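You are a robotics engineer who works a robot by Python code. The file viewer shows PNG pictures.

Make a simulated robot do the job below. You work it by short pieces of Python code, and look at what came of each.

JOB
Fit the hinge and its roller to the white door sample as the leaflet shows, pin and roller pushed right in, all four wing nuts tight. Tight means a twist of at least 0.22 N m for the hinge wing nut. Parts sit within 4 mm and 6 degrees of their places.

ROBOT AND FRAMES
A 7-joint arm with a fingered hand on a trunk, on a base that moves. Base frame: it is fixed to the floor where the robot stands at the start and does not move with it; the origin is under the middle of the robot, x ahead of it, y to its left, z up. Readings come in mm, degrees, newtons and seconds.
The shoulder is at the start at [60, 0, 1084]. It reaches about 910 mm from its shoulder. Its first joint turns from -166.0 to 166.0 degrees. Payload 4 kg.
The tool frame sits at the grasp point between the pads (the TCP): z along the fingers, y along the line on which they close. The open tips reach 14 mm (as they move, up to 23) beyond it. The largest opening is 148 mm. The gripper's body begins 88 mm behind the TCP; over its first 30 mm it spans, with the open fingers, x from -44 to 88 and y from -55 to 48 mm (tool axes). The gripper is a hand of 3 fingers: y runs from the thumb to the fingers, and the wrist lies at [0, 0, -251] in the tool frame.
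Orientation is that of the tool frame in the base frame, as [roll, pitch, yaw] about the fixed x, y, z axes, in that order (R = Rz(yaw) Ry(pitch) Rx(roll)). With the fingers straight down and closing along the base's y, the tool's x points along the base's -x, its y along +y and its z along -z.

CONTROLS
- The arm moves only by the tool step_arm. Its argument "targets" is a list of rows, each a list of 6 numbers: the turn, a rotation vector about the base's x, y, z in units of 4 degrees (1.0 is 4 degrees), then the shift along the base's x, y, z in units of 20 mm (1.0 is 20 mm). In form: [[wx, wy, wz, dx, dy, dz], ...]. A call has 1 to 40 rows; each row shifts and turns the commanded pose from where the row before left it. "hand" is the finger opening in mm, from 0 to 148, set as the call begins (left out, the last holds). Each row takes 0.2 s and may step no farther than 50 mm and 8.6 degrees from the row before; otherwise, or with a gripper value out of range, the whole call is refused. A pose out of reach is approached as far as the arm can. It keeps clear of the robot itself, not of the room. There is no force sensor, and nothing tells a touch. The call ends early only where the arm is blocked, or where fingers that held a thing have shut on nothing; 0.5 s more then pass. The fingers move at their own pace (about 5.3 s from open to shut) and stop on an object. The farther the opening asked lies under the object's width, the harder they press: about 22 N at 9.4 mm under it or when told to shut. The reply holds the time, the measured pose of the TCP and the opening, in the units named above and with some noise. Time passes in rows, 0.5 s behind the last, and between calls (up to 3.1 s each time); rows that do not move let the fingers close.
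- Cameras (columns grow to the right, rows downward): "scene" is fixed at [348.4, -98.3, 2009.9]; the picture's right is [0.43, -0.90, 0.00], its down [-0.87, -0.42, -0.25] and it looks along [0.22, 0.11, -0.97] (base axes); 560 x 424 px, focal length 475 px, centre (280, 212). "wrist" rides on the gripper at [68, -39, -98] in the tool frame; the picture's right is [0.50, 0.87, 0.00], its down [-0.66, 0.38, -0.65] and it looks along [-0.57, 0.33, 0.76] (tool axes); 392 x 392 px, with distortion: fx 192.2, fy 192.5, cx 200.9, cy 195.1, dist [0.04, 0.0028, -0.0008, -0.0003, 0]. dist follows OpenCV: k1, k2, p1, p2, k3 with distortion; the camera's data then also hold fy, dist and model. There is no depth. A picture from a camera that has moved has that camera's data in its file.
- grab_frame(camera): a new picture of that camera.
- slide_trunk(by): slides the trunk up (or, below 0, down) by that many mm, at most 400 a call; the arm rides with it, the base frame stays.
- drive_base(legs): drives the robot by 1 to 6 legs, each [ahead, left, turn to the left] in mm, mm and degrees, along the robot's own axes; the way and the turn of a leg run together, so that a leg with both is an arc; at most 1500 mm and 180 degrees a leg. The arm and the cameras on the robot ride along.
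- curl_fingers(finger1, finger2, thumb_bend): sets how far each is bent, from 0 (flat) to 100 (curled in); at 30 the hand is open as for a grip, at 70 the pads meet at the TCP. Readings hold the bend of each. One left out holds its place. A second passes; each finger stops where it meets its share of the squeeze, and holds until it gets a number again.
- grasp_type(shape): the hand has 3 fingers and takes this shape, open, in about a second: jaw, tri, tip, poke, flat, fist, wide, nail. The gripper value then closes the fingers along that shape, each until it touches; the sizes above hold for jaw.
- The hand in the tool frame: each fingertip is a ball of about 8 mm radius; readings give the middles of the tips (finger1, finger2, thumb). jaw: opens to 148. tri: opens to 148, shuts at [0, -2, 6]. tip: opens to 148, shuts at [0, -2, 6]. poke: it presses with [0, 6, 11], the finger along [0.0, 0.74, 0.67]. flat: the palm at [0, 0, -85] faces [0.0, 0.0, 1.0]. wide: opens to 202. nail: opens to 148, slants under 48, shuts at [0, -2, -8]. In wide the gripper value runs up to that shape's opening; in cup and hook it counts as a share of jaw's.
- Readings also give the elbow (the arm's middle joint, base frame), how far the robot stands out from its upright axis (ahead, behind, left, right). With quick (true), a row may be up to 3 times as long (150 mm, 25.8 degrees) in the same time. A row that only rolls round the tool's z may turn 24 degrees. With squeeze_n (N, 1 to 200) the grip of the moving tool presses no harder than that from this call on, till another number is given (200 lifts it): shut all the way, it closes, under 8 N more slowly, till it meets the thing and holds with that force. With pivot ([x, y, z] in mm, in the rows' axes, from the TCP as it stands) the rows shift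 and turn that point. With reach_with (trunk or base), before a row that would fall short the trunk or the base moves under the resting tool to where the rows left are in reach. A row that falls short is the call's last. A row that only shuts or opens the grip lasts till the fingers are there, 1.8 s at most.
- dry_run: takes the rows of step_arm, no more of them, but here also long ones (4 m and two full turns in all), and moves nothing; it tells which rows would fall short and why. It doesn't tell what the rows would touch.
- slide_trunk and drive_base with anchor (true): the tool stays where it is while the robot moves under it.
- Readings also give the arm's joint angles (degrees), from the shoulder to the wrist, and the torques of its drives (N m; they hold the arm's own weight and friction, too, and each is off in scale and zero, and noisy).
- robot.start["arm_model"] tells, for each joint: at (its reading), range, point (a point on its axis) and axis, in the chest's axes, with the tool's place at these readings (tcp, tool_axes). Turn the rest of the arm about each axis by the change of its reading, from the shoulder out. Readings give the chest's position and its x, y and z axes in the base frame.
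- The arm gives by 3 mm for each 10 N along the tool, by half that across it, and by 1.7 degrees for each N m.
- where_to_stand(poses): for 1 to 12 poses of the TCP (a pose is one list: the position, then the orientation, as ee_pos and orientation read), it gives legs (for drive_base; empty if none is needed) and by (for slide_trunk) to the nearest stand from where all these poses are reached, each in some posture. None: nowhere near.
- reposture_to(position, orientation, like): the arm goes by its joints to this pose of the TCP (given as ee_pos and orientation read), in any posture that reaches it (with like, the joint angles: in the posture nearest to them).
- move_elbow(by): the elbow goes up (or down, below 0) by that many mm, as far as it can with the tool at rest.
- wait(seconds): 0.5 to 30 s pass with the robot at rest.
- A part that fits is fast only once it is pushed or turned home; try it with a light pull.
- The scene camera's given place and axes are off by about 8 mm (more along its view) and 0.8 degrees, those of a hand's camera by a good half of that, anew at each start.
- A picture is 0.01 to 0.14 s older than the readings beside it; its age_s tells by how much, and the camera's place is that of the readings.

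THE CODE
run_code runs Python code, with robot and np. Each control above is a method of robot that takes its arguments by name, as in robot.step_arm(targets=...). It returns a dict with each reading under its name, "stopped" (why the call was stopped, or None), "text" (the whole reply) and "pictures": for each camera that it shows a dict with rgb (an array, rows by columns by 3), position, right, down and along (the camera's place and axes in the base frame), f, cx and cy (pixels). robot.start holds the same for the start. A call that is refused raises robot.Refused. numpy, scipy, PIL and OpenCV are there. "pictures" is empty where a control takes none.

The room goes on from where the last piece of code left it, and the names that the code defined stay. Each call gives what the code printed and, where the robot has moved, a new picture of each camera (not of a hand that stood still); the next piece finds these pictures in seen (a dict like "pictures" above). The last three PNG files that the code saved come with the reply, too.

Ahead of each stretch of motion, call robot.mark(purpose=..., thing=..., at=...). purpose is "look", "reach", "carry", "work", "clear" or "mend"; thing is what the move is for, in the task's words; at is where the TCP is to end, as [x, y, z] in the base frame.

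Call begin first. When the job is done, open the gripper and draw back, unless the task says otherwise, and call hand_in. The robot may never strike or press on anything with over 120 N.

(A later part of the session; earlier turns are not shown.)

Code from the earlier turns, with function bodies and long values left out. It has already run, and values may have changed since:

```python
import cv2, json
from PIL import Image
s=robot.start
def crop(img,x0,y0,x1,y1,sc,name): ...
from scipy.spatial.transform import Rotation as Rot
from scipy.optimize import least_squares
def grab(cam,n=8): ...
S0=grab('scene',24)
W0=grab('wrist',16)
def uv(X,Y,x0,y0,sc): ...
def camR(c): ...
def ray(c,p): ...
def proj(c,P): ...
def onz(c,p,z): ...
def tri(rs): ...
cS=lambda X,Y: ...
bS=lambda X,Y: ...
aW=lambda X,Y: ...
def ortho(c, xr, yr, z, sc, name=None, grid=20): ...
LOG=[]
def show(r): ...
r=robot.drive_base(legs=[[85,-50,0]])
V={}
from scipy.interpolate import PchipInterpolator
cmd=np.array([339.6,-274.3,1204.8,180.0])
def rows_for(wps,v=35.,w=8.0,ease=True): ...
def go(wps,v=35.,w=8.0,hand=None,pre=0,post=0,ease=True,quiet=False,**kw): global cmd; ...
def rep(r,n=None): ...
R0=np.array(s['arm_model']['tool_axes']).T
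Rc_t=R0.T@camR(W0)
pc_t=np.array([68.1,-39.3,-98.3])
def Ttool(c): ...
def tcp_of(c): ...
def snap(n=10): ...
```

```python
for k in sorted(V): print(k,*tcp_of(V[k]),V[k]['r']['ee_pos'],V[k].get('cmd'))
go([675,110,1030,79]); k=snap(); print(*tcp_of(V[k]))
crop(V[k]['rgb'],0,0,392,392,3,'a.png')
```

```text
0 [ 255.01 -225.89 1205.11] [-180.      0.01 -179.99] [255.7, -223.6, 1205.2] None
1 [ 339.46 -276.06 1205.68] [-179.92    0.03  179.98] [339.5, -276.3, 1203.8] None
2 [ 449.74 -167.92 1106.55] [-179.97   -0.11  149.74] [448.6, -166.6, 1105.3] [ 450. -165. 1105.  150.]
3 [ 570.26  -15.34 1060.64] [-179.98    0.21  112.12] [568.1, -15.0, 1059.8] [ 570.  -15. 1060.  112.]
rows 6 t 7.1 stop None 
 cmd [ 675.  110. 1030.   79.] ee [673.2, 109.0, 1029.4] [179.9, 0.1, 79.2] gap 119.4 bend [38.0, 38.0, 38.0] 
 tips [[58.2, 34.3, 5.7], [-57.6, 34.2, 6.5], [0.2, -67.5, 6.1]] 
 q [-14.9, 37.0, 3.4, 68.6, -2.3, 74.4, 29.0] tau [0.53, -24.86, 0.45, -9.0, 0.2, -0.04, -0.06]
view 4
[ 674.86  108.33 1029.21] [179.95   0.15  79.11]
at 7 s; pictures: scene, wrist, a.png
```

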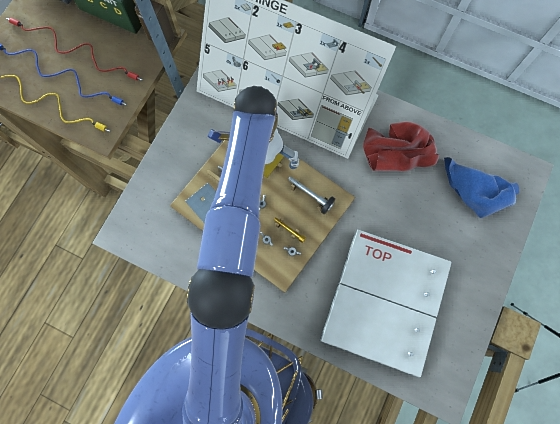

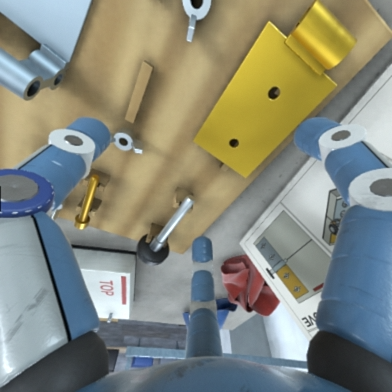

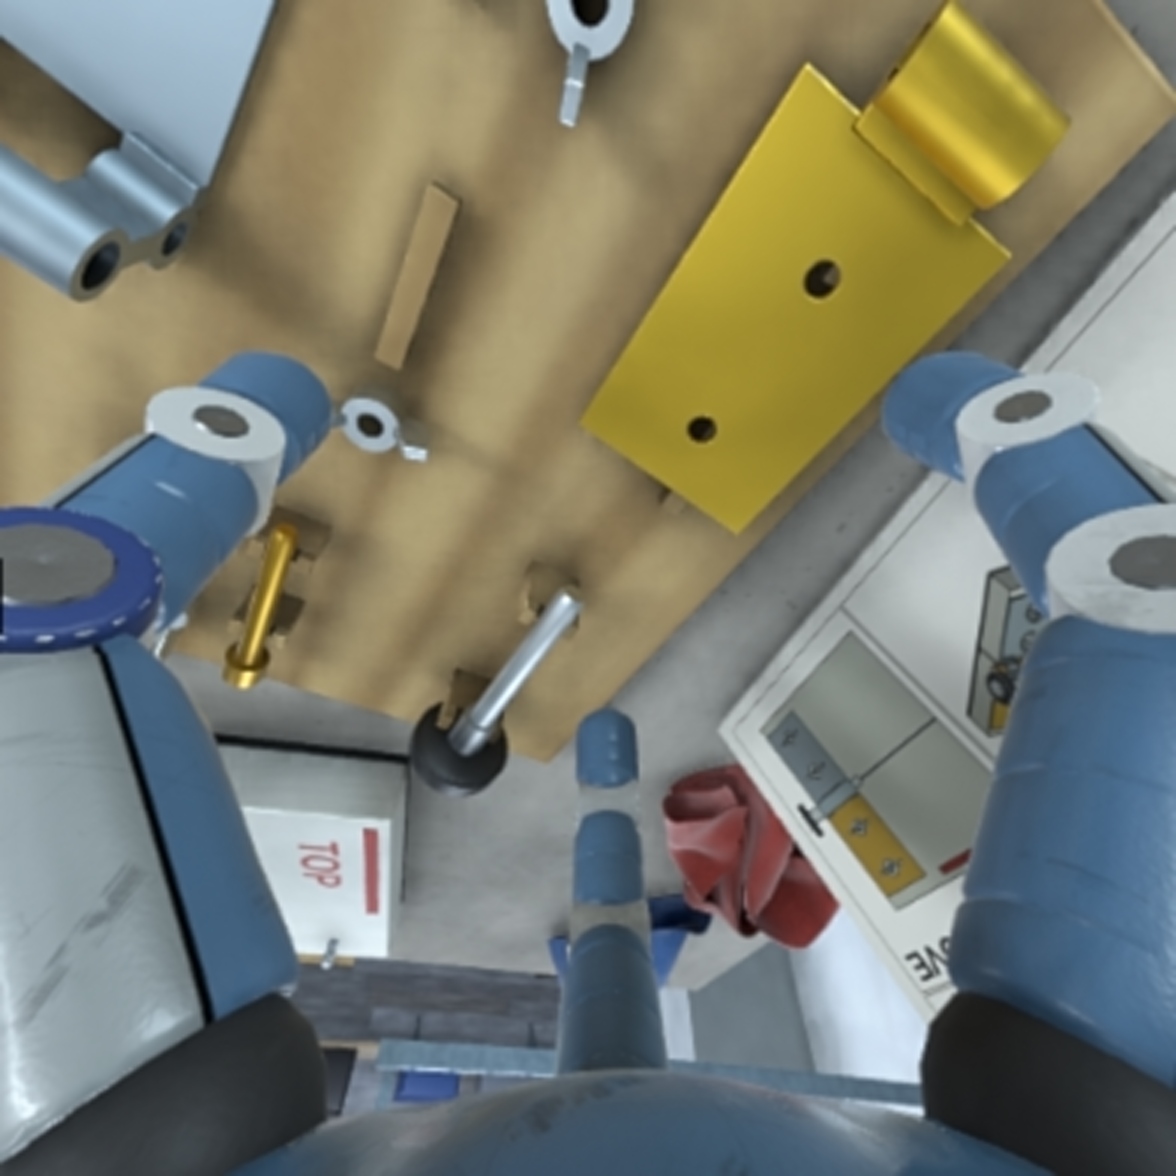

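```python
t3=lambda X,Y:uv(X,Y,0,0,3)
OBS={}
def add(view,f,**kw):
    for n,p in kw.items(): OBS[(view,n)]=f(*p)
add('S',cS,dTL=(238,72),dTR=(708,234),dBL=(57,628),sL=(152,343),sR=(633,513),rbL=(251,99),rbR=(508,187))
add('S',bS,bd1=(625,912),bd2=(973,435),bd3=(50,478),n1=(660,708),n2=(534,648),n3=(509,467),n4=(329,304),bh1=(457,192),bh2=(540,256),bc1=(452,103),bc2=(621,230),bc3=(537,339),bc4=(369,210))
add(0,aW,dTL=(388,553),dTR=(45,470),dBL=(527,265),sL=(445,435),sR=(48,318),bd1=(643,390),bd2=(402,583),bd3=(930,595),rbL=(379,544),rbR=(197,500))
add(0,lambda X,Y:uv(X,Y,165,210,9),n1=(407,138),n2=(576,202),n3=(570,353),bh2=(488,506),bc3=(508,432))
add(2,t3,dBL=(594,118),sL=(624,485),dTL=(640,667),dTR=(294,693),bd1=(862,304),bd2=(683,706),n1=(866,503),n3=(1023,605),bh2=(999,709),rbL=(622,659),rbR=(428,674))
add(3,t3,bd1=(215,77),bd2=(627,668),n1=(498,320),n2=(657,171),n3=(907,276),dTL=(481,663),dTR=(262,820),rbL=(452,665),rbR=(323,759),rib1=(966,219),rib2=(971,247))
add(4,t3,n3=(370,425),bd2=(546,761),bc4=(808,64),bc1=(1011,256),bc2=(737,534),bc3=(580,422),bh1=(822,278),bh2=(702,429),rbL=(371,828),rbR=(373,913),dTL=(391,820),dTR=(387,956),rib1=(376,359),rib2=(399,369))
def tiles(items,name,half=12,sc=8,cols=6):
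    T=[]
    for lab,img,p,extra in items:
        M=np.float32([[sc,0,-(p[0]-half)*sc],[0,sc,-(p[1]-half)*sc]])
        t=np.clip(cv2.warpAffine(np.asarray(img,np.float32),M,(2*half*sc,2*half*sc),flags=cv2.INTER_CUBIC),0,255).astype(np.uint8).copy()
        cv2.drawMarker(t,(half*sc,half*sc),(255,0,0),0,9,1)
        for q in extra: cv2.drawMarker(t,tuple(int(round(x)) for x in (np.array(q)-p+half)*sc),(0,255,0),1,7,1)
        cv2.putText(t,lab,(2,14),0,0.5,(255,0,255),1); T.append(t)
    while len(T)%cols: T.append(T[0]*0)
    Image.fromarray(np.vstack([np.hstack(T[i:i+cols]) for i in range(0,len(T),cols)])).save(name)
VV=lambda v:S0 if v=='S' else V[v]
tiles([('%s %s'%k,VV(k[0])['rgb'],p,[]) for k,p in OBS.items() if k[0] in(2,3,4)],'a.png')
crop(V[1]['rgb'],90,70,330,290,5,'b.png')
```

```text
at 7 s; pictures: a.png, b.png
```

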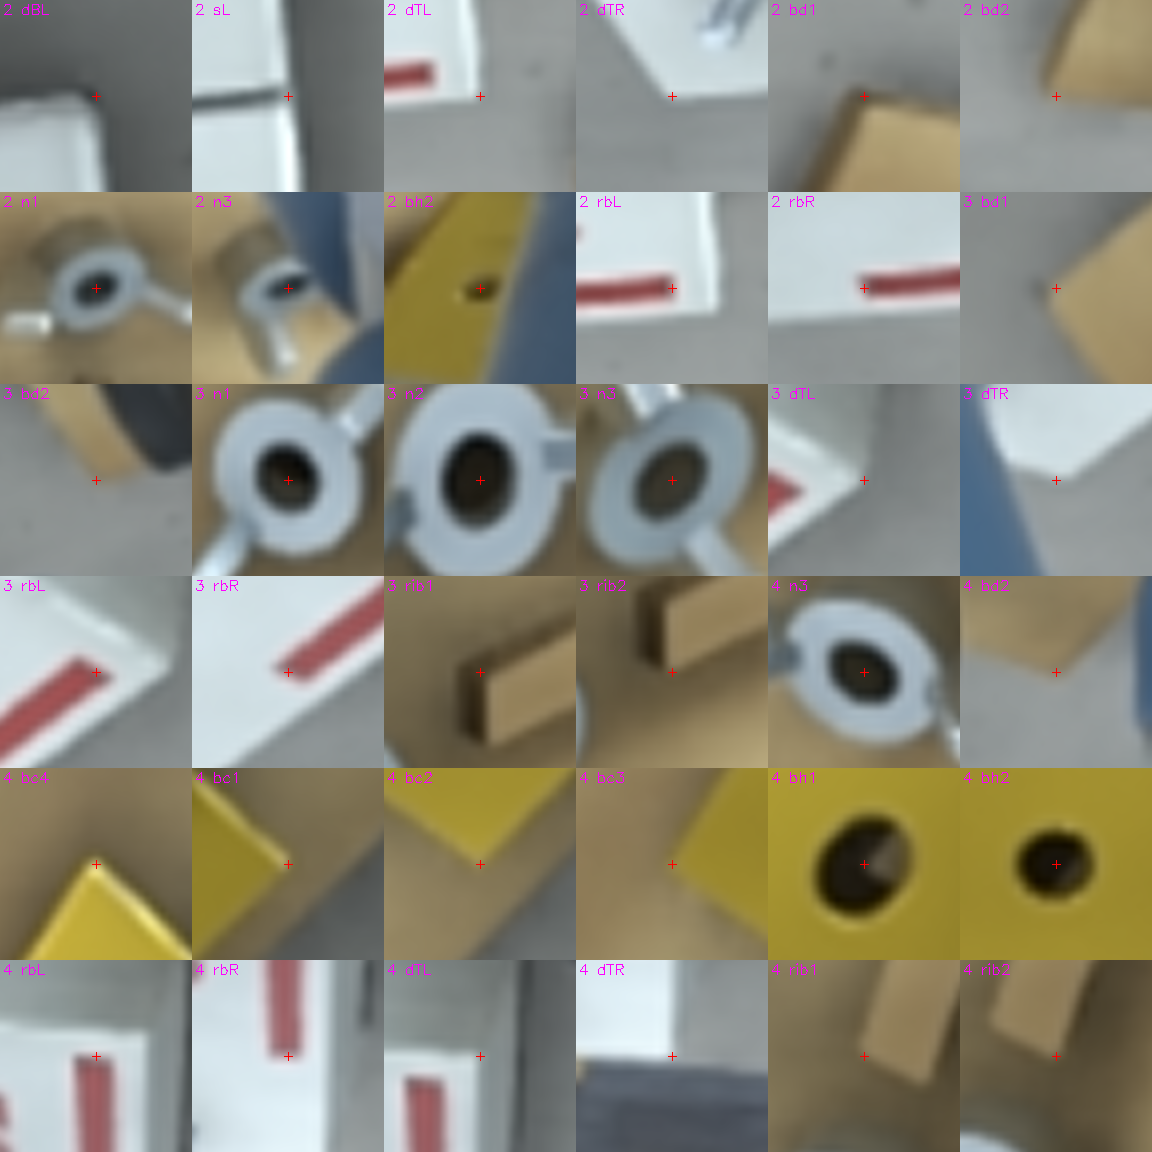

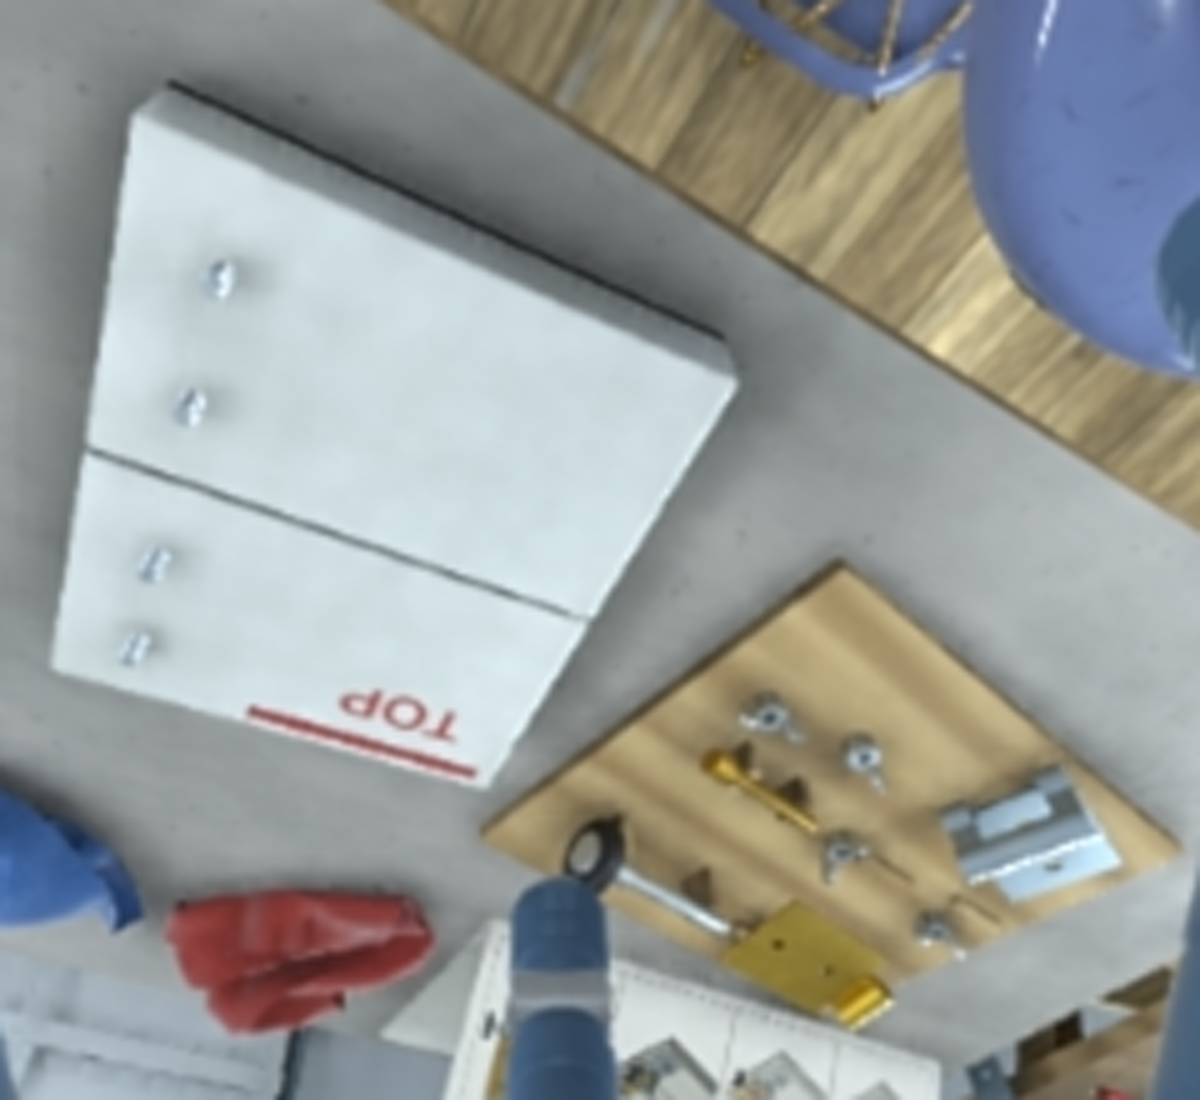

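```python
add(1,lambda X,Y:uv(X,Y,90,70,5),dBR=(133,113),dBL=(739,381),sR=(87,450),sL=(591,620),dTR=(51,668),dTL=(486,788),rbR=(248,710),rbL=(476,774),bd1=(844,566),bd2=(481,836),bd3=(1183,851),n1=(768,717),n2=(863,757),n3=(844,854),n4=(934,931),bh2=(778,944),bh1=(828,970),bc3=(798,900),bc2=(724,965))
for k in [(4,'dTR')]: OBS.pop(k)
def Ryaw(y): return Rot.from_euler('xyz',[180,0,y],degrees=True).as_matrix()
def rv(v): return Rot.from_rotvec(np.radians(v)).as_matrix()
CAL=dict(m=np.zeros(6),s=np.zeros(6),off=np.zeros(4),dv={},P={})
def prior_pose(v):
    c=V[v]; R,p=Ttool(c); r=c['r']
    R2=Rot.from_euler('xyz',r['orientation'],degrees=True)
    return Rot.concatenate([Rot.from_matrix(R),R2]).mean().as_matrix(),(p+np.array(r['ee_pos']))/2
def mkcam(R,p,m,rgb=None):
    Rc=R@rv(m[3:])@Rc_t; d=dict(position=p+R@(pc_t+m[:3]),right=Rc[:,0],down=Rc[:,1],along=Rc[:,2],rgb=rgb)
    for k in('f','fy','cx','cy','dist'): d[k]=W0[k]
    if len(m)>6: pass
    return d
DC=np.zeros(2)
def mkcam(R,p,m,rgb=None):
    Rc=R@rv(m[3:6])@Rc_t; d=dict(position=p+R@(pc_t+m[:3]),right=Rc[:,0],down=Rc[:,1],along=Rc[:,2],rgb=rgb)
    for k in('f','fy','cx','cy','dist'): d[k]=W0[k]
    d['cx']=d['cx']+m[6]; d['cy']=d['cy']+m[6]
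    return d
def scam(sv,rgb=None):
    Rc=rv(sv[3:])@camR(S0); return dict(position=S0['position']+sv[:3],right=Rc[:,0],down=Rc[:,1],along=Rc[:,2],f=S0['f'],cx=279.5,cy=211.5,rgb=S0['rgb'] if rgb is None else rgb)
TOBS=[]   # (point in tool frame, pixel, sigma)
SAMEZ=[['dTL','dTR','dBL','dBR','sL','sR','rbL','rbR'],['bd1','bd2','bd3'],['n1','n2','n3','n4'],['rib1','rib2']]
def BA(verbose=True):
    views=sorted({k[0] for k in OBS if k[0]!='S'}); names=sorted({k[1] for k in OBS})
    names=[n for n in names if sum(k[1]==n for k in OBS)>=2 or any(n in g for g in SAMEZ)]
    pri={v:prior_pose(v) for v in views}
    P0=[]
    for n in names:
        rs=[ray(VV(k[0]),p) for k,p in OBS.items() if k[1]==n]
        P0.append(tri(rs)[0] if len(rs)>1 else rs[0][0]+rs[0][1]*(980-rs[0][0][2])/rs[0][1][2])
    x0=np.r_[np.zeros(17+6*len(views)),np.ravel(P0)]
    byv={v:[(names.index(k[1]),p) for k,p in OBS.items() if k[0]==v and k[1] in names] for v in views+['S']}
    def unp(x): return x[:7],x[7:13],x[13:17],x[17:17+6*len(views)].reshape(-1,6),x[17+6*len(views):].reshape(-1,3)
    def res(x,out=False):
        m,sv,off,dv,P=unp(x); r=[m[:3]/3,m[3:6]/0.4,[(m[6]+.25)/0.3],sv[:3]/8,sv[3:]/0.7,off/[2,2,2,.3]]; o={}
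        for i,v in enumerate(views+['S']):
            if v=='S': c=scam(sv)
            else:
                R=rv(dv[i,3:])@pri[v][0]; p=pri[v][1]+dv[i,:3]; c=mkcam(R,p,m)
                r+=[dv[i,:3]/0.8,dv[i,3:]/0.1]
                if V[v].get('cmd') is not None and not V[v].get('touch'):
                    cc=V[v]['cmd']+off
                    r+=[(p-cc[:3])/0.6,np.degrees(Rot.from_matrix(R@Ryaw(cc[3]).T).as_rotvec())/0.2]
            idx=[a for a,b in byv[v]]; e=proj(c,P[idx])-np.array([b for a,b in byv[v]])
            r.append(e.ravel()/0.4); o[v]={names[a]:ee for a,ee in zip(idx,e)}
        ct=mkcam(np.eye(3),np.zeros(3),m)
        for Pt,px,sg in TOBS: r.append((proj(ct,np.array(Pt))[0]-px)/sg)
        for g in SAMEZ:
            z=P[[names.index(n) for n in g if n in names],2]; r.append((z-z.mean())/0.3)
        return o if out else np.concatenate(r)
    so=least_squares(res,x0,loss='soft_l1',f_scale=2.)
    m,sv,off,dv,P=unp(so.x)
    CAL.update(m=m,s=sv,off=off,dv=dict(zip(views,dv)),P=dict(zip(names,P)))
    sd=np.sqrt(np.diag(np.linalg.inv(so.jac.T@so.jac)))
    print('mount',m,'+-',sd[:7],'\nscene',sv,'off',off)
    o=res(so.x,True)
    for v in o: print(v,'rms %.2f'%np.sqrt(np.mean(np.square(list(o[v].values())))),CAL['dv'].get(v),{n:e for n,e in o[v].items() if np.abs(e).max()>0.9})
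    if verbose:
        for n,p,e in zip(names,P,unp(sd)[4]): print(n,p,e)
def pose(v):
    R,p=prior_pose(v)
    if v in CAL['dv']: d=CAL['dv'][v]; return rv(d[3:])@R,p+d[:3]
    if not V[v].get('touch'):
        cc=V[v]['cmd']+CAL['off']; p=0.35*p+0.65*cc[:3]
    return R,p
def C(v):
    if v=='S': return scam(CAL['s'])
    return mkcam(*pose(v),CAL['m'],V[v]['rgb'])
def CT(v=None): return mkcam(np.eye(3),np.zeros(3),CAL['m'],None if v is None else V[v]['rgb'])
BA()
def overlay(c,lines,name,box=(0,0,392,392),sc=3,pts=()):
    x0,y0,x1,y1=box
    im=np.clip(cv2.resize(c['rgb'][y0:y1,x0:x1],None,fx=sc,fy=sc,interpolation=cv2.INTER_CUBIC),0,255).astype(np.uint8).copy()
    f=lambda P:(proj(c,np.array(P,float))-[x0,y0]+.5)*sc-.5
    for L in lines: cv2.polylines(im,[np.round(f(L)*16).astype(np.int32)],False,(255,0,0),1,cv2.LINE_AA,4)
    for P in pts: cv2.drawMarker(im,tuple(int(round(a)) for a in f(P)[0]),(255,0,255),0,9,1)
    if name: Image.fromarray(im).save(name)
    return im
def circ(P,r,n=(0,0,1)):
    n=np.array(n,float);n/=np.linalg.norm(n);a=np.cross(n,[.3,.5,.1]);a/=np.linalg.norm(a);b=np.cross(n,a);t=np.linspace(0,2*np.pi,40)[:,None]
    return np.array(P)+r*(np.cos(t)*a+np.sin(t)*b)
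def tipc(v): c=CT(v); return [circ(t,8,np.array(t)-c['position']) for t in V[v]['r']['fingertips']]
overlay(CT(4),tipc(4),'a.png',(40,90,360,290),4); overlay(CT(1),tipc(1),'b.png',(20,80,380,290),3)
```

```text
mount [-3.33 -2.4   0.34 -0.38  0.31 -0.23 -0.14] +- [1.49 1.53 2.86 0.14 0.12 0.21 0.26] 
scene [ 1.84  2.82  2.5   0.51 -0.46 -0.12] off [-0.92 -1.39  0.05  0.07]
0 rms 0.35 [ 0.2   0.46  0.37  0.04 -0.02 -0.06] {'dBL': array([0.52, 1.14])}
1 rms 0.24 [ 0.13  0.29 -0.12  0.06 -0.01 -0.03] {}
2 rms 0.33 [-0.19 -0.04 -0.42  0.    0.    0.01] {}
3 rms 0.30 [-0.03 -0.34 -0.27  0.06  0.04  0.12] {}
4 rms 0.19 [ 0.01 -0.17  0.42  0.02  0.02 -0.  ] {}
S rms 0.30 None {}
bc1 [753.79 181.32 962.96] [2.5  1.65 4.36]
bc2 [732.14  81.81 959.03] [1.4  1.42 3.29]
bc3 [668.24  96.33 942.44] [1.35 1.43 3.28]
bc4 [691.02 196.77 945.91] [2.4  1.83 7.91]
bd1 [443.92 -57.54 937.97] [1.31 1.37 3.18]
bd2 [ 714.68 -111.    938.38] [0.98 0.95 3.18]
bd3 [510.99 272.27 938.19] [2.14 2.56 3.19]
bh1 [717.7  161.31 949.58] [1.65 1.58 3.56]
bh2 [706.04 110.45 949.38] [1.4  1.44 3.21]
dBL [ 382.06 -171.84  969.73] [1.36 1.36 3.17]
dBR [ 405.57 -388.39  969.81] [1.56 1.4  3.17]
dTL [ 638.5  -145.82  969.6 ] [0.86 0.83 3.16]
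dTR [ 659.53 -361.34  969.77] [1.16 0.91 3.18]
n1 [533.16 -34.32 952.24] [1.17 1.19 3.15]
n2 [532.7   29.77 952.21] [1.32 1.34 3.15]
n3 [604.03  77.43 952.22] [1.33 1.37 3.13]
n4 [640.26 189.23 952.13] [1.91 2.05 3.15]
rbL [ 629.87 -156.56  969.99] [0.87 0.84 3.16]
rbR [ 641.92 -274.66  969.9 ] [0.91 0.79 3.17]
rib1 [602.47  97.28 947.43] [1.41 1.44 3.15]
rib2 [610.05  96.5  947.64] [1.39 1.43 3.15]
sL [ 510.85 -159.18  969.83] [1.1  1.04 3.17]
sR [ 533.25 -374.55  969.84] [1.33 1.01 3.17]
at 7 s; pictures: a.png, b.png
```

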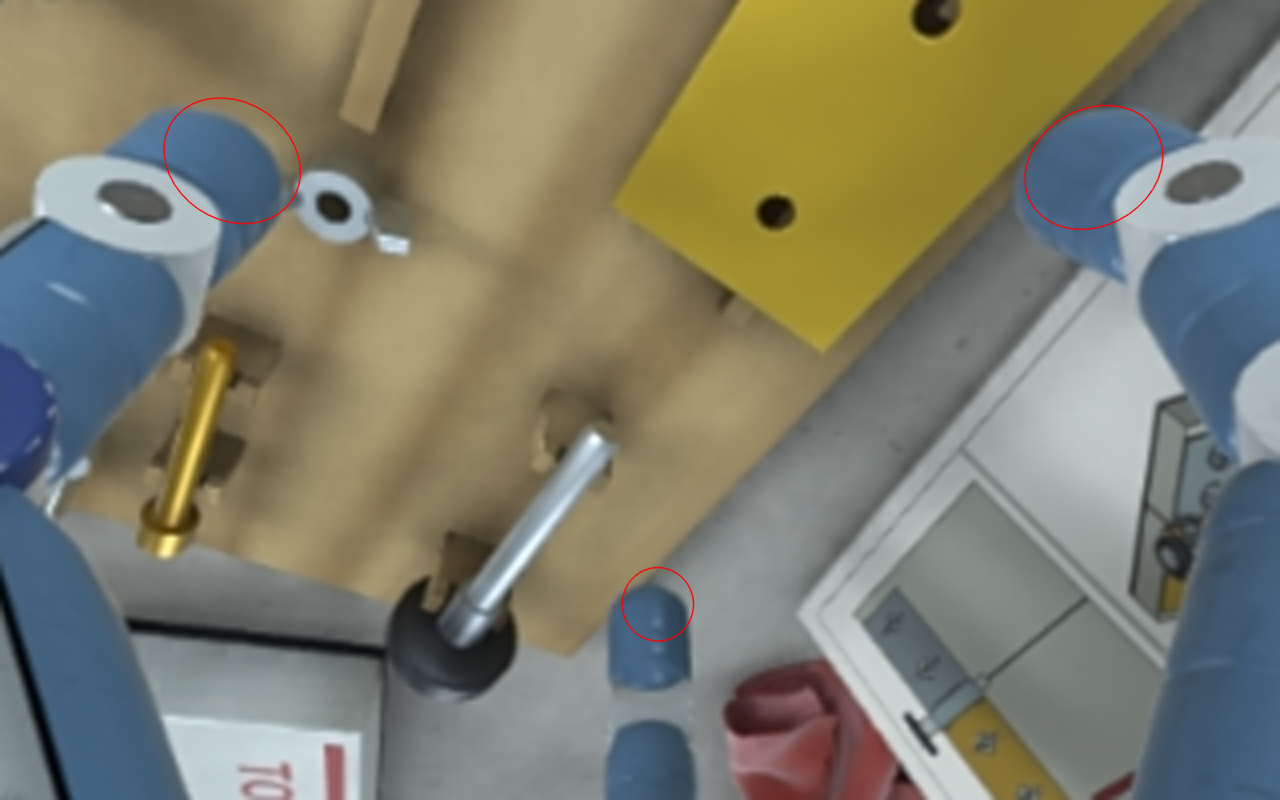

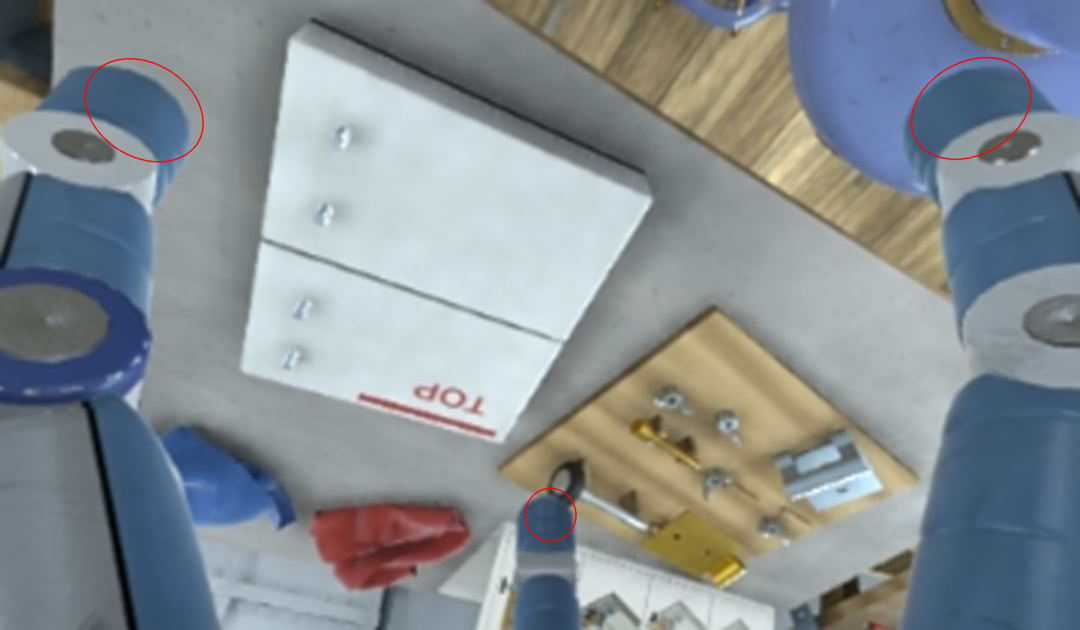

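```python
def leafpts(W,L,a,b):
    # leaf frame: origin at the plate's knuckle-end edge, top face; x toward the knuckle
    return dict(bc1=[0,-W/2,0],bc4=[0,W/2,0],bc2=[-L,-W/2,0],bc3=[-L,W/2,0],bh1=[-a,0,0],bh2=[-b,0,0])
def fitleaf():
    def res(x):
        R=Rot.from_euler('xyz',x[3:6],degrees=True).as_matrix(); m=leafpts(*x[6:]); r=[]
        for (v,n),p in OBS.items():
            if n in m: r.append(proj(C(v),x[:3]+R@m[n])[0]-p)
        return np.ravel(r)
    so=least_squares(res,[720,190,950,0,0,78,68,102,28,80]); print(so.x,np.abs(so.fun).max()); return so.x
BL=fitleaf()
crop(V[4]['rgb'],0,100,130,230,8,'a.png'); crop(V[3]['rgb'],170,220,235,330,8,'b.png'); crop(V[4]['rgb'],0,0,110,110,8,'c.png')
```

```text
[724.11 189.27 950.8  -13.27  -0.51  76.77  68.21 103.26  28.71  80.87] 0.7188548498133684
at 7 s; pictures: a.png, b.png, c.png
```

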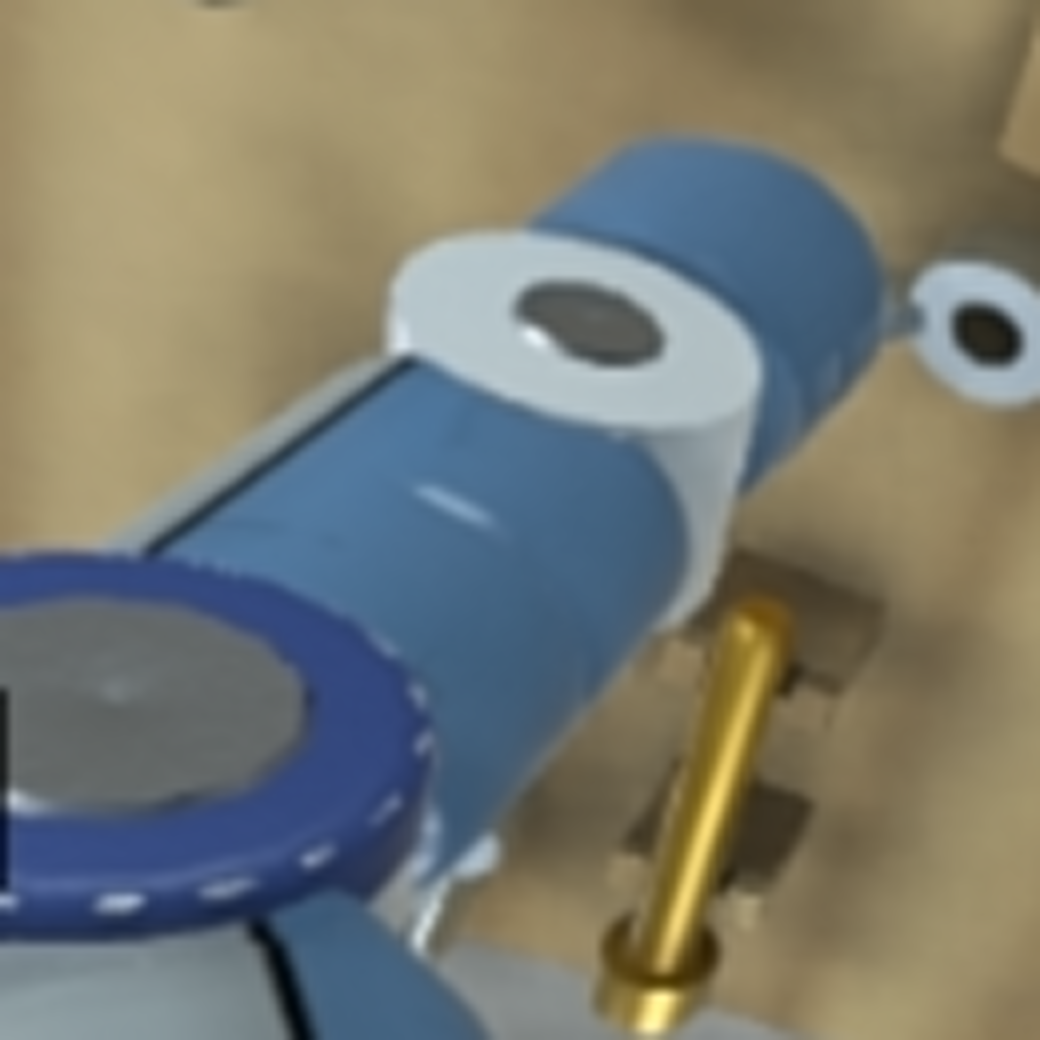

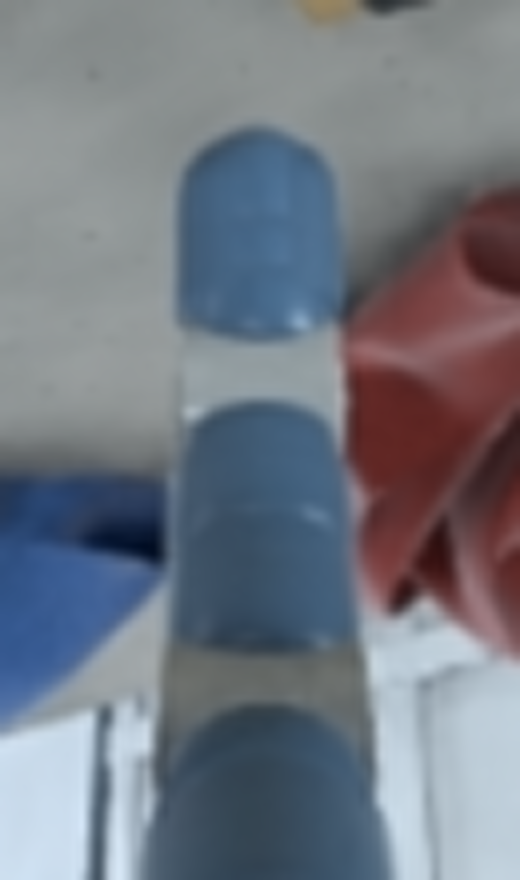

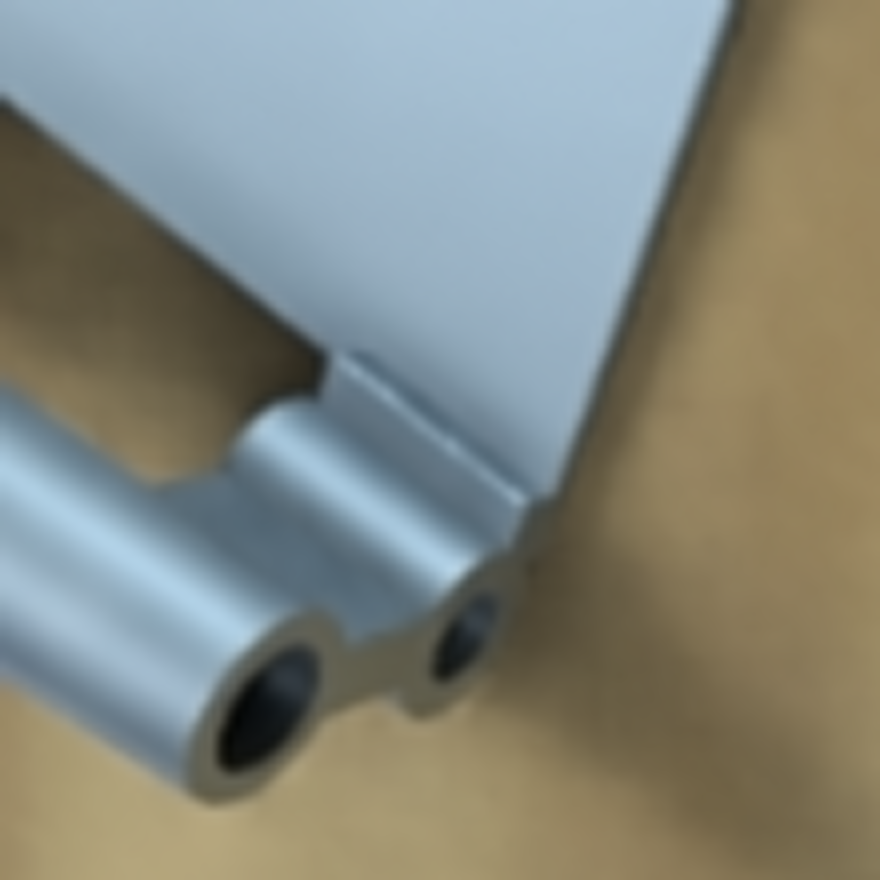

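```python
# lateral symmetry of the fingers fixes the camera's sideways place
ct=CT()
tp=np.array(V[4]['r']['fingertips'])
pp=proj(ct,tp); print(pp)
TOBS[:]=[(tp[1],pp[1]+[-2.0,0],np.array([.4,1e3])),(tp[0],pp[0]+[-2.25-0.9,0],np.array([1.2,1e3])),(tp[2],pp[2]+[-4.5+0.9,0],np.array([1.2,1e3]))]
BA(); BL=fitleaf()
def leaflines(x,ax=11,az=6,r=9.5,hl=18.5):
    R=Rot.from_euler('xyz',x[3:6],degrees=True).as_matrix(); W,L,a,b=x[6:10]
    Ls=[np.array([[0,-W/2,0],[0,W/2,0],[-L,W/2,0],[-L,-W/2,0],[0,-W/2,0]]),circ([-a,0,0],4.3),circ([-b,0,0],4.3),circ([ax,hl,az],r,[0,1,0]),circ([ax,-hl,az],r,[0,1,0])]
    return [x[:3]+l@R.T for l in Ls]
overlay(C(4),leaflines(BL),'a.png',(255,0,375,110),9)
overlay(C('S'),leaflines(BL),'b.png',(225,122,290,182),12)
overlay(C(1),leaflines(BL),'c.png',(228,243,278,283),16)
```

```text
[[312.23 131.77]
 [203.97 240.47]
 [ 98.25 130.15]]
mount [-2.1  -0.63  0.66 -0.37  0.27 -0.01 -0.18] +- [1.19 0.92 1.55 0.13 0.12 0.14 0.26] 
scene [ 2.02  4.72  3.51  0.51 -0.47 -0.34] off [-1.01 -1.42  0.    0.06]
0 rms 0.36 [ 0.37  0.73  0.42  0.05 -0.03 -0.06] {'dBL': array([0.57, 1.24])}
1 rms 0.24 [ 0.29  0.33 -0.02  0.06 -0.02 -0.04] {}
2 rms 0.35 [-0.2  -0.32 -0.4  -0.01 -0.   -0.01] {}
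3 rms 0.31 [-0.18 -0.54 -0.32  0.06  0.05  0.1 ] {}
4 rms 0.19 [-0.13  0.01  0.29  0.04  0.03 -0.01] {}
S rms 0.30 None {}
bc1 [755.57 181.85 962.61] [2.16 1.52 3.75]
bc2 [733.59  82.42 958.65] [0.99 1.32 2.44]
bc3 [669.72  97.2  942.06] [0.88 1.27 2.45]
bc4 [692.72 197.49 946.19] [2.06 1.69 7.55]
bd1 [444.51 -55.95 937.38] [1.17 0.87 2.31]
bd2 [ 715.47 -110.59  937.83] [0.85 0.91 2.31]
bd3 [512.95 274.06 937.62] [1.56 2.2  2.32]
bh1 [719.39 162.   949.32] [1.15 1.43 2.8 ]
bh2 [707.6  111.16 948.97] [0.9  1.3  2.33]
dBL [ 382.04 -170.16  969.25] [1.29 0.76 2.27]
dBR [ 404.61 -387.16  969.35] [1.38 1.09 2.28]
dTL [ 639.02 -145.13  969.14] [0.79 0.71 2.25]
dTR [ 659.24 -361.14  969.32] [1.12 0.9  2.28]
n1 [533.98 -33.03 951.7 ] [0.98 0.84 2.25]
n2 [533.79  31.14 951.67] [1.03 0.98 2.26]
n3 [605.38  78.52 951.71] [0.91 1.13 2.24]
n4 [642.1  190.38 951.61] [1.39 1.85 2.27]
rbL [ 630.33 -155.85  969.53] [0.8  0.71 2.26]
rbR [ 641.94 -274.21  969.45] [0.9  0.75 2.27]
rib1 [603.91  98.38 946.94] [0.96 1.2  2.28]
rib2 [611.49  97.56 947.15] [0.93 1.2  2.28]
sL [ 511.05 -158.01  969.36] [1.05 0.72 2.27]
sR [ 532.63 -373.85  969.38] [1.22 0.89 2.28]
[725.95 189.91 950.44 -13.24  -0.52  76.55  68.22 103.26  28.69  80.88] 0.7001822322013709
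at 7 s; pictures: a.png, b.png, c.png
```

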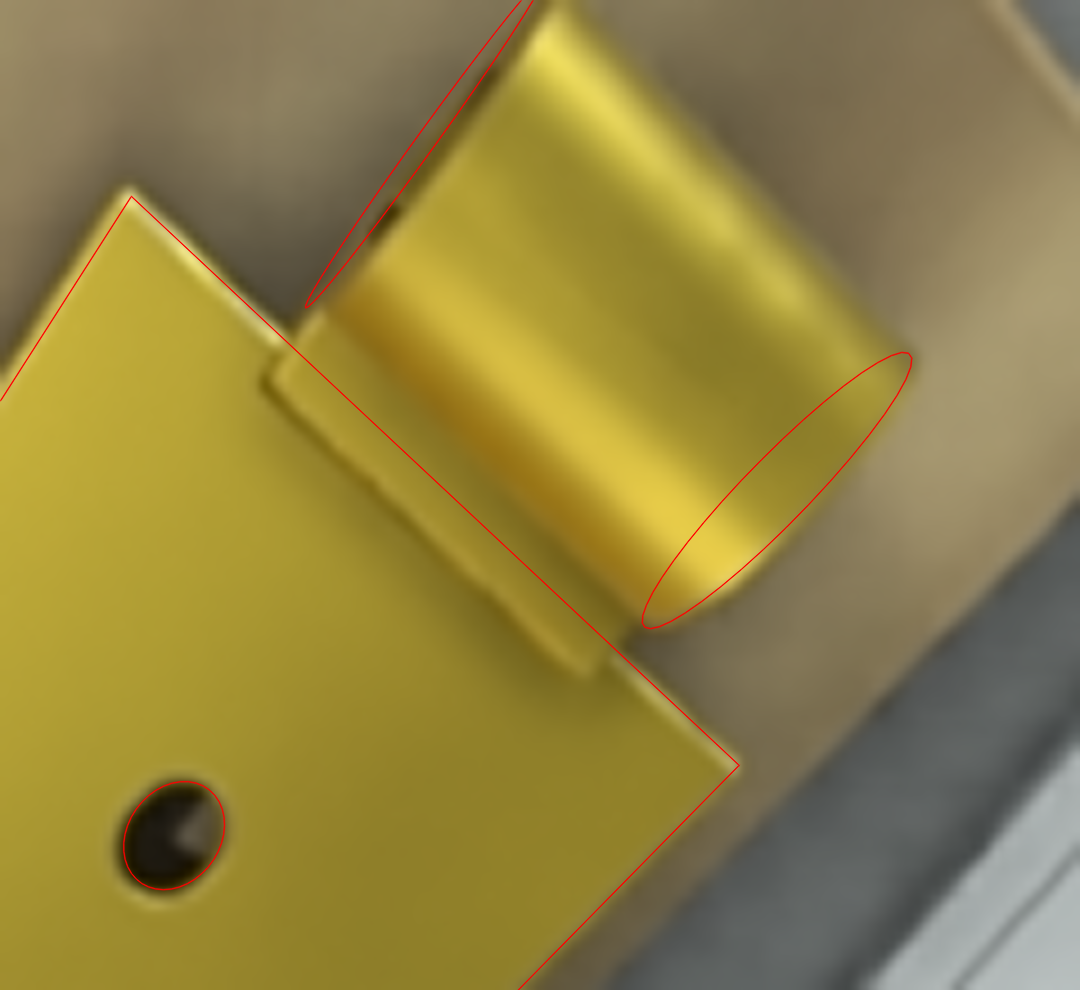

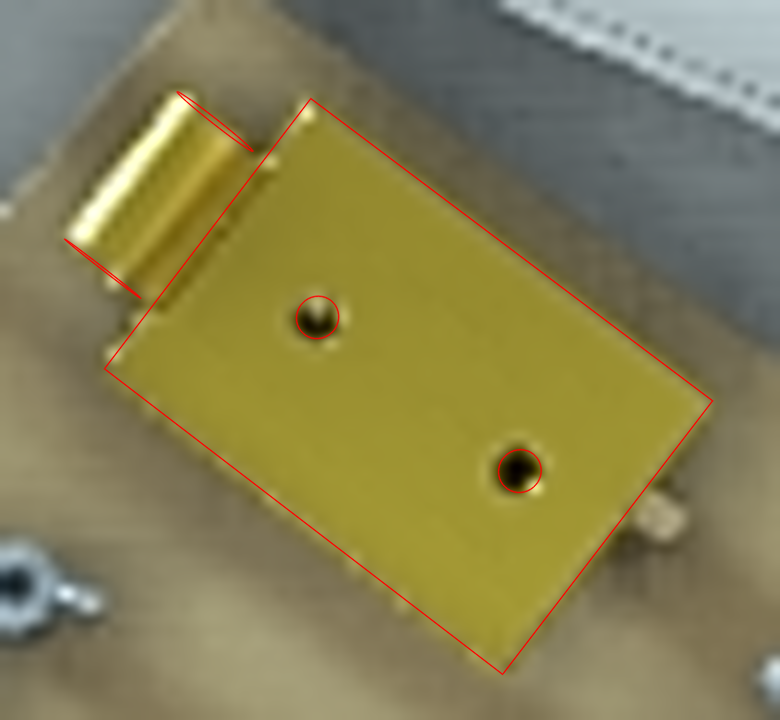

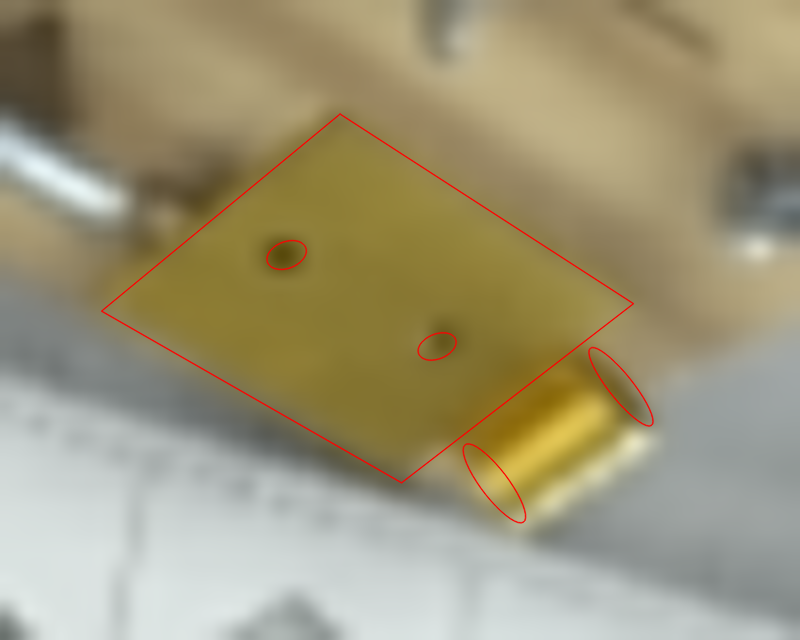

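```python
e8=lambda X,Y:uv(X,Y,0,0,8); v1=lambda X,Y:uv(X,Y,90,70,5)
def RE(a): return Rot.from_euler('xyz',a,degrees=True).as_matrix()
def lined(c,A,B,p):
    o,d=ray(c,p); n=np.cross(A-o,B-o); return d@n/np.linalg.norm(n)*c['f']
def fitsteel():
    W,L,a,b=68.2,103.3,28.7,80.9
    def res(x):
        R=RE([0,0,x[3]]); T=lambda p:x[:3]+R@np.array(p,float); r=[]
        for v,P,p in [('S',[-L,W/2,0],bS(239,365)),('S',[-L,-W/2,0],bS(125,456)),('S',[-b,0,0],bS(213,445)),('S',[-a,0,0],bS(284,523)),(1,[-L,-W/2,0],v1(1122,865)),(1,[-L,W/2,0],v1(1015,900)),(1,[-b,0,0],v1(1053,866))]:
            r+=list(proj(C(v),T(P))[0]-p)
        for p in [e8(727,0),e8(556,480)]: r.append(lined(C(4),T([0,W/2,0]),T([-L,W/2,0]),p))
        for p in [e8(0,93),e8(322,352)]: r.append(lined(C(4),T([0,W/2,0]),T([0,-W/2,0]),p))
        return r
    so=least_squares(res,[525,135,942,-112]); print(so.x,so.fun); return so.x
SL=fitsteel()
def planeview(c,O,ex,ey,xr,yr,sc,name,grid=5):
    H=int((yr[1]-yr[0])*sc);W=int((xr[1]-xr[0])*sc)
    Y,X=np.meshgrid(yr[1]-np.arange(H)/sc,xr[0]+np.arange(W)/sc,indexing='ij')
    p=proj(c,np.array(O)+X.reshape(-1,1)*np.array(ex)+Y.reshape(-1,1)*np.array(ey)).reshape(H,W,2).astype(np.float32)
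    im=np.clip(cv2.remap(np.asarray(c['rgb'],np.float32),p[...,0],p[...,1],cv2.INTER_CUBIC),0,255).astype(np.uint8).copy()
    for x in np.arange(np.ceil(xr[0]/grid)*grid,xr[1],grid):
        cc=int(round((x-xr[0])*sc)); cv2.putText(im,'%d'%x,(cc-8,12),0,0.4,(255,0,0),1)
        for y in np.arange(np.ceil(yr[0]/grid)*grid,yr[1],grid):
            r=int(round((yr[1]-y)*sc)); cv2.drawMarker(im,(cc,r),(255,0,0),0,11 if x==0 and y==0 else 5,1); cv2.putText(im,'%d'%y,(0,r+4),0,0.4,(255,0,0),1)
    if name: Image.fromarray(im).save(name)
    return im
R=RE([0,0,SL[3]])
planeview(C(4),SL[:3]+R@[0,34.1,0],R[:,0],[0,0,1],(-20,35),(-10,50),14,'a.png')
```

```text
[ 527.31  137.06  942.53 -113.01] [-0.08 -0.21  0.28 -0.03 -0.03 -0.28 -0.05  0.15  0.13 -0.37 -0.36  0.15  0.28 -0.09  0.09 -0.01  0.21 -0.17]
at 7 s; pictures: a.png
```

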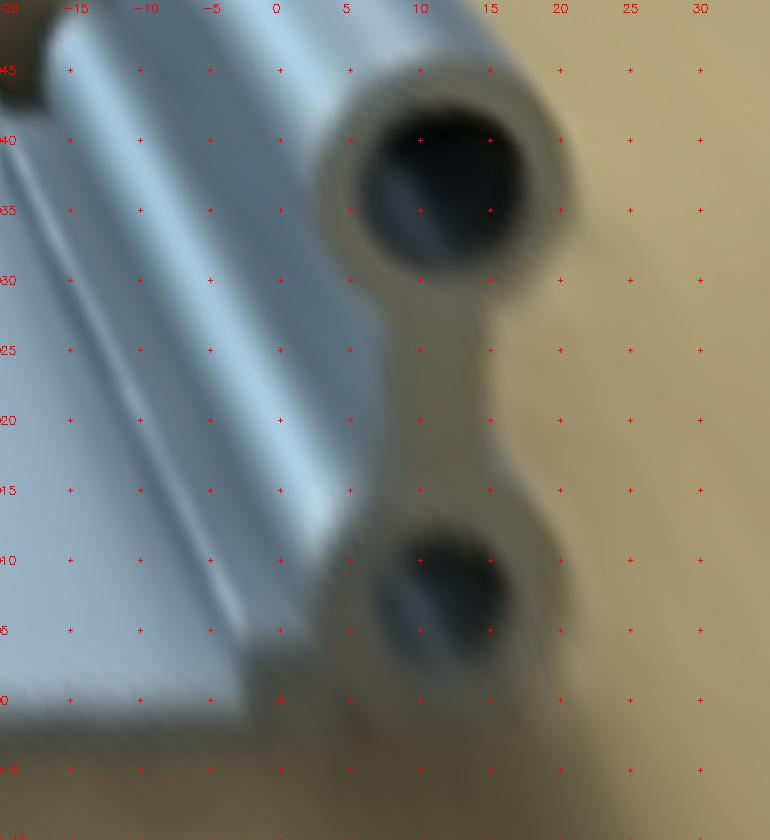

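```python
def Rcmd(c): 
    c=np.r_[c,0,0]; return rv([c[4],c[5],0])@Ryaw(c[3])
cmd=np.r_[cmd[:4],0,0]
def full(p): return np.r_[np.array(p,float),0,0][:6]
def rows_for(wps,v=35.,w=8.0,ease=True):
    P=np.array([cmd]+[full(p) for p in wps])
    d=np.diff(P,axis=0); c=np.maximum(np.linalg.norm(d[:,:3],axis=1)/v,np.linalg.norm(d[:,3:],axis=1)/w)+1e-6
    t=np.r_[0,np.cumsum(c)]
    f=PchipInterpolator(t,P,axis=0)
    n=max(1,int(np.ceil(t[-1]*(1.2 if ease else 1)-1e-3)))
    while True:
        u=np.linspace(0,1,n+1)
        if ease and n>2: u=0.6*u+0.4*(3*u*u-2*u**3)
        Q=f(u*t[-1]); D=np.diff(Q[:,:3],axis=0)
        Wv=np.array([np.degrees(Rot.from_matrix(Rcmd(b)@Rcmd(a).T).as_rotvec()) for a,b in zip(Q[:-1],Q[1:])])
        if np.linalg.norm(D,axis=1).max()<=49 and np.linalg.norm(Wv,axis=1).max()<=max(8.5,w+.01): break
        n+=1
    return np.c_[Wv/4,D/20].tolist()
def go(wps,v=35.,w=8.0,hand=None,pre=0,post=0,ease=True,quiet=False,dry=False,**kw):
    global cmd
    if np.ndim(wps[0])==0: wps=[wps]
    rows=[[0.]*6]*pre+rows_for(wps,v,w,ease)+[[0.]*6]*post
    if dry: print(len(rows),robot.dry_run(targets=rows)['text']); return
    if hand is not None: kw['hand']=float(hand)
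    r=robot.step_arm(targets=rows,**kw)
    cmd=full(wps[-1]); r['cmd']=cmd.copy(); LOG.append(r)
    if not quiet or r['stopped']: rep(r,len(rows))
    if r['stopped']: print(r['text']); raise RuntimeError('stopped')
    return r
# fold the offset between my count of the commanded pose and the readings in
o=CAL['off'].copy(); o[3]=0
cmd[:4]+=o
for k in V:
    if V[k].get('cmd') is not None: V[k]['cmd']=full(V[k]['cmd']+o)
import inspect
def BA(verbose=True):
    views=sorted({k[0] for k in OBS if k[0]!='S'}); names=sorted({k[1] for k in OBS})
    names=[n for n in names if sum(k[1]==n for k in OBS)>=2 or any(n in g for g in SAMEZ)]
    pri={v:prior_pose(v) for v in views}
    P0=[]
    for n in names:
        rs=[ray(C(k[0]),p) for k,p in OBS.items() if k[1]==n]
        P0.append(tri(rs)[0] if len(rs)>1 else rs[0][0]+rs[0][1]*(980-rs[0][0][2])/rs[0][1][2])
    x0=np.r_[np.zeros(17+6*len(views)),np.ravel(P0)]
    byv={v:[(names.index(k[1]),p) for k,p in OBS.items() if k[0]==v and k[1] in names] for v in views+['S']}
    def unp(x): return x[:7],x[7:13],x[13:17],x[17:17+6*len(views)].reshape(-1,6),x[17+6*len(views):].reshape(-1,3)
    def res(x,out=False):
        m,sv,off,dv,P=unp(x); r=[m[:3]/3,m[3:6]/0.4,[(m[6]+.25)/0.3],sv[:3]/8,sv[3:]/0.7,off/[2,2,2,.3]]; o={}
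        for i,v in enumerate(views+['S']):
            if v=='S': c=scam(sv)
            else:
                R=rv(dv[i,3:])@pri[v][0]; p=pri[v][1]+dv[i,:3]; c=mkcam(R,p,m)
                r+=[dv[i,:3]/0.8,dv[i,3:]/0.1]
                if V[v].get('cmd') is not None and not V[v].get('touch'):
                    cc=V[v]['cmd']+np.r_[off,0,0]
                    r+=[(p-cc[:3])/0.5,np.degrees(Rot.from_matrix(R@Rcmd(cc).T).as_rotvec())/0.2]
            idx=[a for a,b in byv[v]]; e=proj(c,P[idx])-np.array([b for a,b in byv[v]])
            r.append(e.ravel()/0.4); o[v]={names[a]:ee for a,ee in zip(idx,e)}
        ct=mkcam(np.eye(3),np.zeros(3),m)
        for Pt,px,sg in TOBS: r.append((proj(ct,np.array(Pt))[0]-px)/sg)
        for g in SAMEZ:
            z=P[[names.index(n) for n in g if n in names],2]; r.append((z-z.mean())/0.3)
        return o if out else np.concatenate(r)
    so=least_squares(res,x0,loss='soft_l1',f_scale=2.,max_nfev=25)
    m,sv,off,dv,P=unp(so.x)
    CAL.update(m=m,s=sv,off=np.r_[off,0,0],dv=dict(zip(views,dv)),P=dict(zip(names,P)))
    sd=np.sqrt(np.diag(np.linalg.inv(so.jac.T@so.jac)))
    print('mount',m,'+-',sd[:7],'\nscene',sv,'off',off)
    o=res(so.x,True)
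    for v in o: print(v,'rms %.2f'%np.sqrt(np.mean(np.square(list(o[v].values())))),CAL['dv'].get(v),{n:e for n,e in o[v].items() if np.abs(e).max()>0.9})
    if verbose:
        for n,p,e in zip(names,P,unp(sd)[4]):
            if verbose is True or n.startswith(verbose): print(n,p,e)
CAL['off']=np.zeros(6)
for n,b,t in [('s4',(108,313),(76,322)),('s2',(278,584),(266,605)),('s1',(321,650),(310,670))]:
    B=onz(C(2),t3(*b),969.3); o_,d_=ray(C(2),t3(*t)); print(n,B,tri([(o_,d_),(B,np.array([0,0,1.]))]))
RB=RE(BL[3:6]); nB=RB[:,2]
tilt=np.cross([0,0,1],nB); tilt=tilt/np.linalg.norm(tilt)*np.degrees(np.arccos(nB[2]))
G=BL[:3]+RB@[11.7-8.5,0,12.5+6]
print(G,tilt, Rcmd([0,0,0,BL[5]-90,*tilt[:2]]).T@RB)
tgt=np.r_[G+nB*28,BL[5]-90,tilt[:2]]
go(tgt,dry=True)
```

```text
s4 [ 439.33 -349.28  969.3 ] (array([ 438.73, -349.5 ,  984.57]), array([0.64, 0.64]))
s2 [ 570.26 -337.63  969.3 ] (array([ 570.47, -337.39,  985.07]), array([0.32, 0.32]))
s1 [ 620.69 -331.58  969.3 ] (array([ 620.56, -331.77,  984.72]), array([0.23, 0.23]))
[722.53 193.85 968.47] [ -2.58 -13.     0.  ] [[ 0. -1.  0.]
 [-1. -0.  0.]
 [-0. -0. -1.]]
15 every row is in reach
fingertips at the last pose, as now bent (base frame): [[764.0, 149.0, 1003.0], [655.0, 175.0, 977.0], [733.0, 261.0, 991.0]]
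at 7 s; pictures: scene, wrist
```

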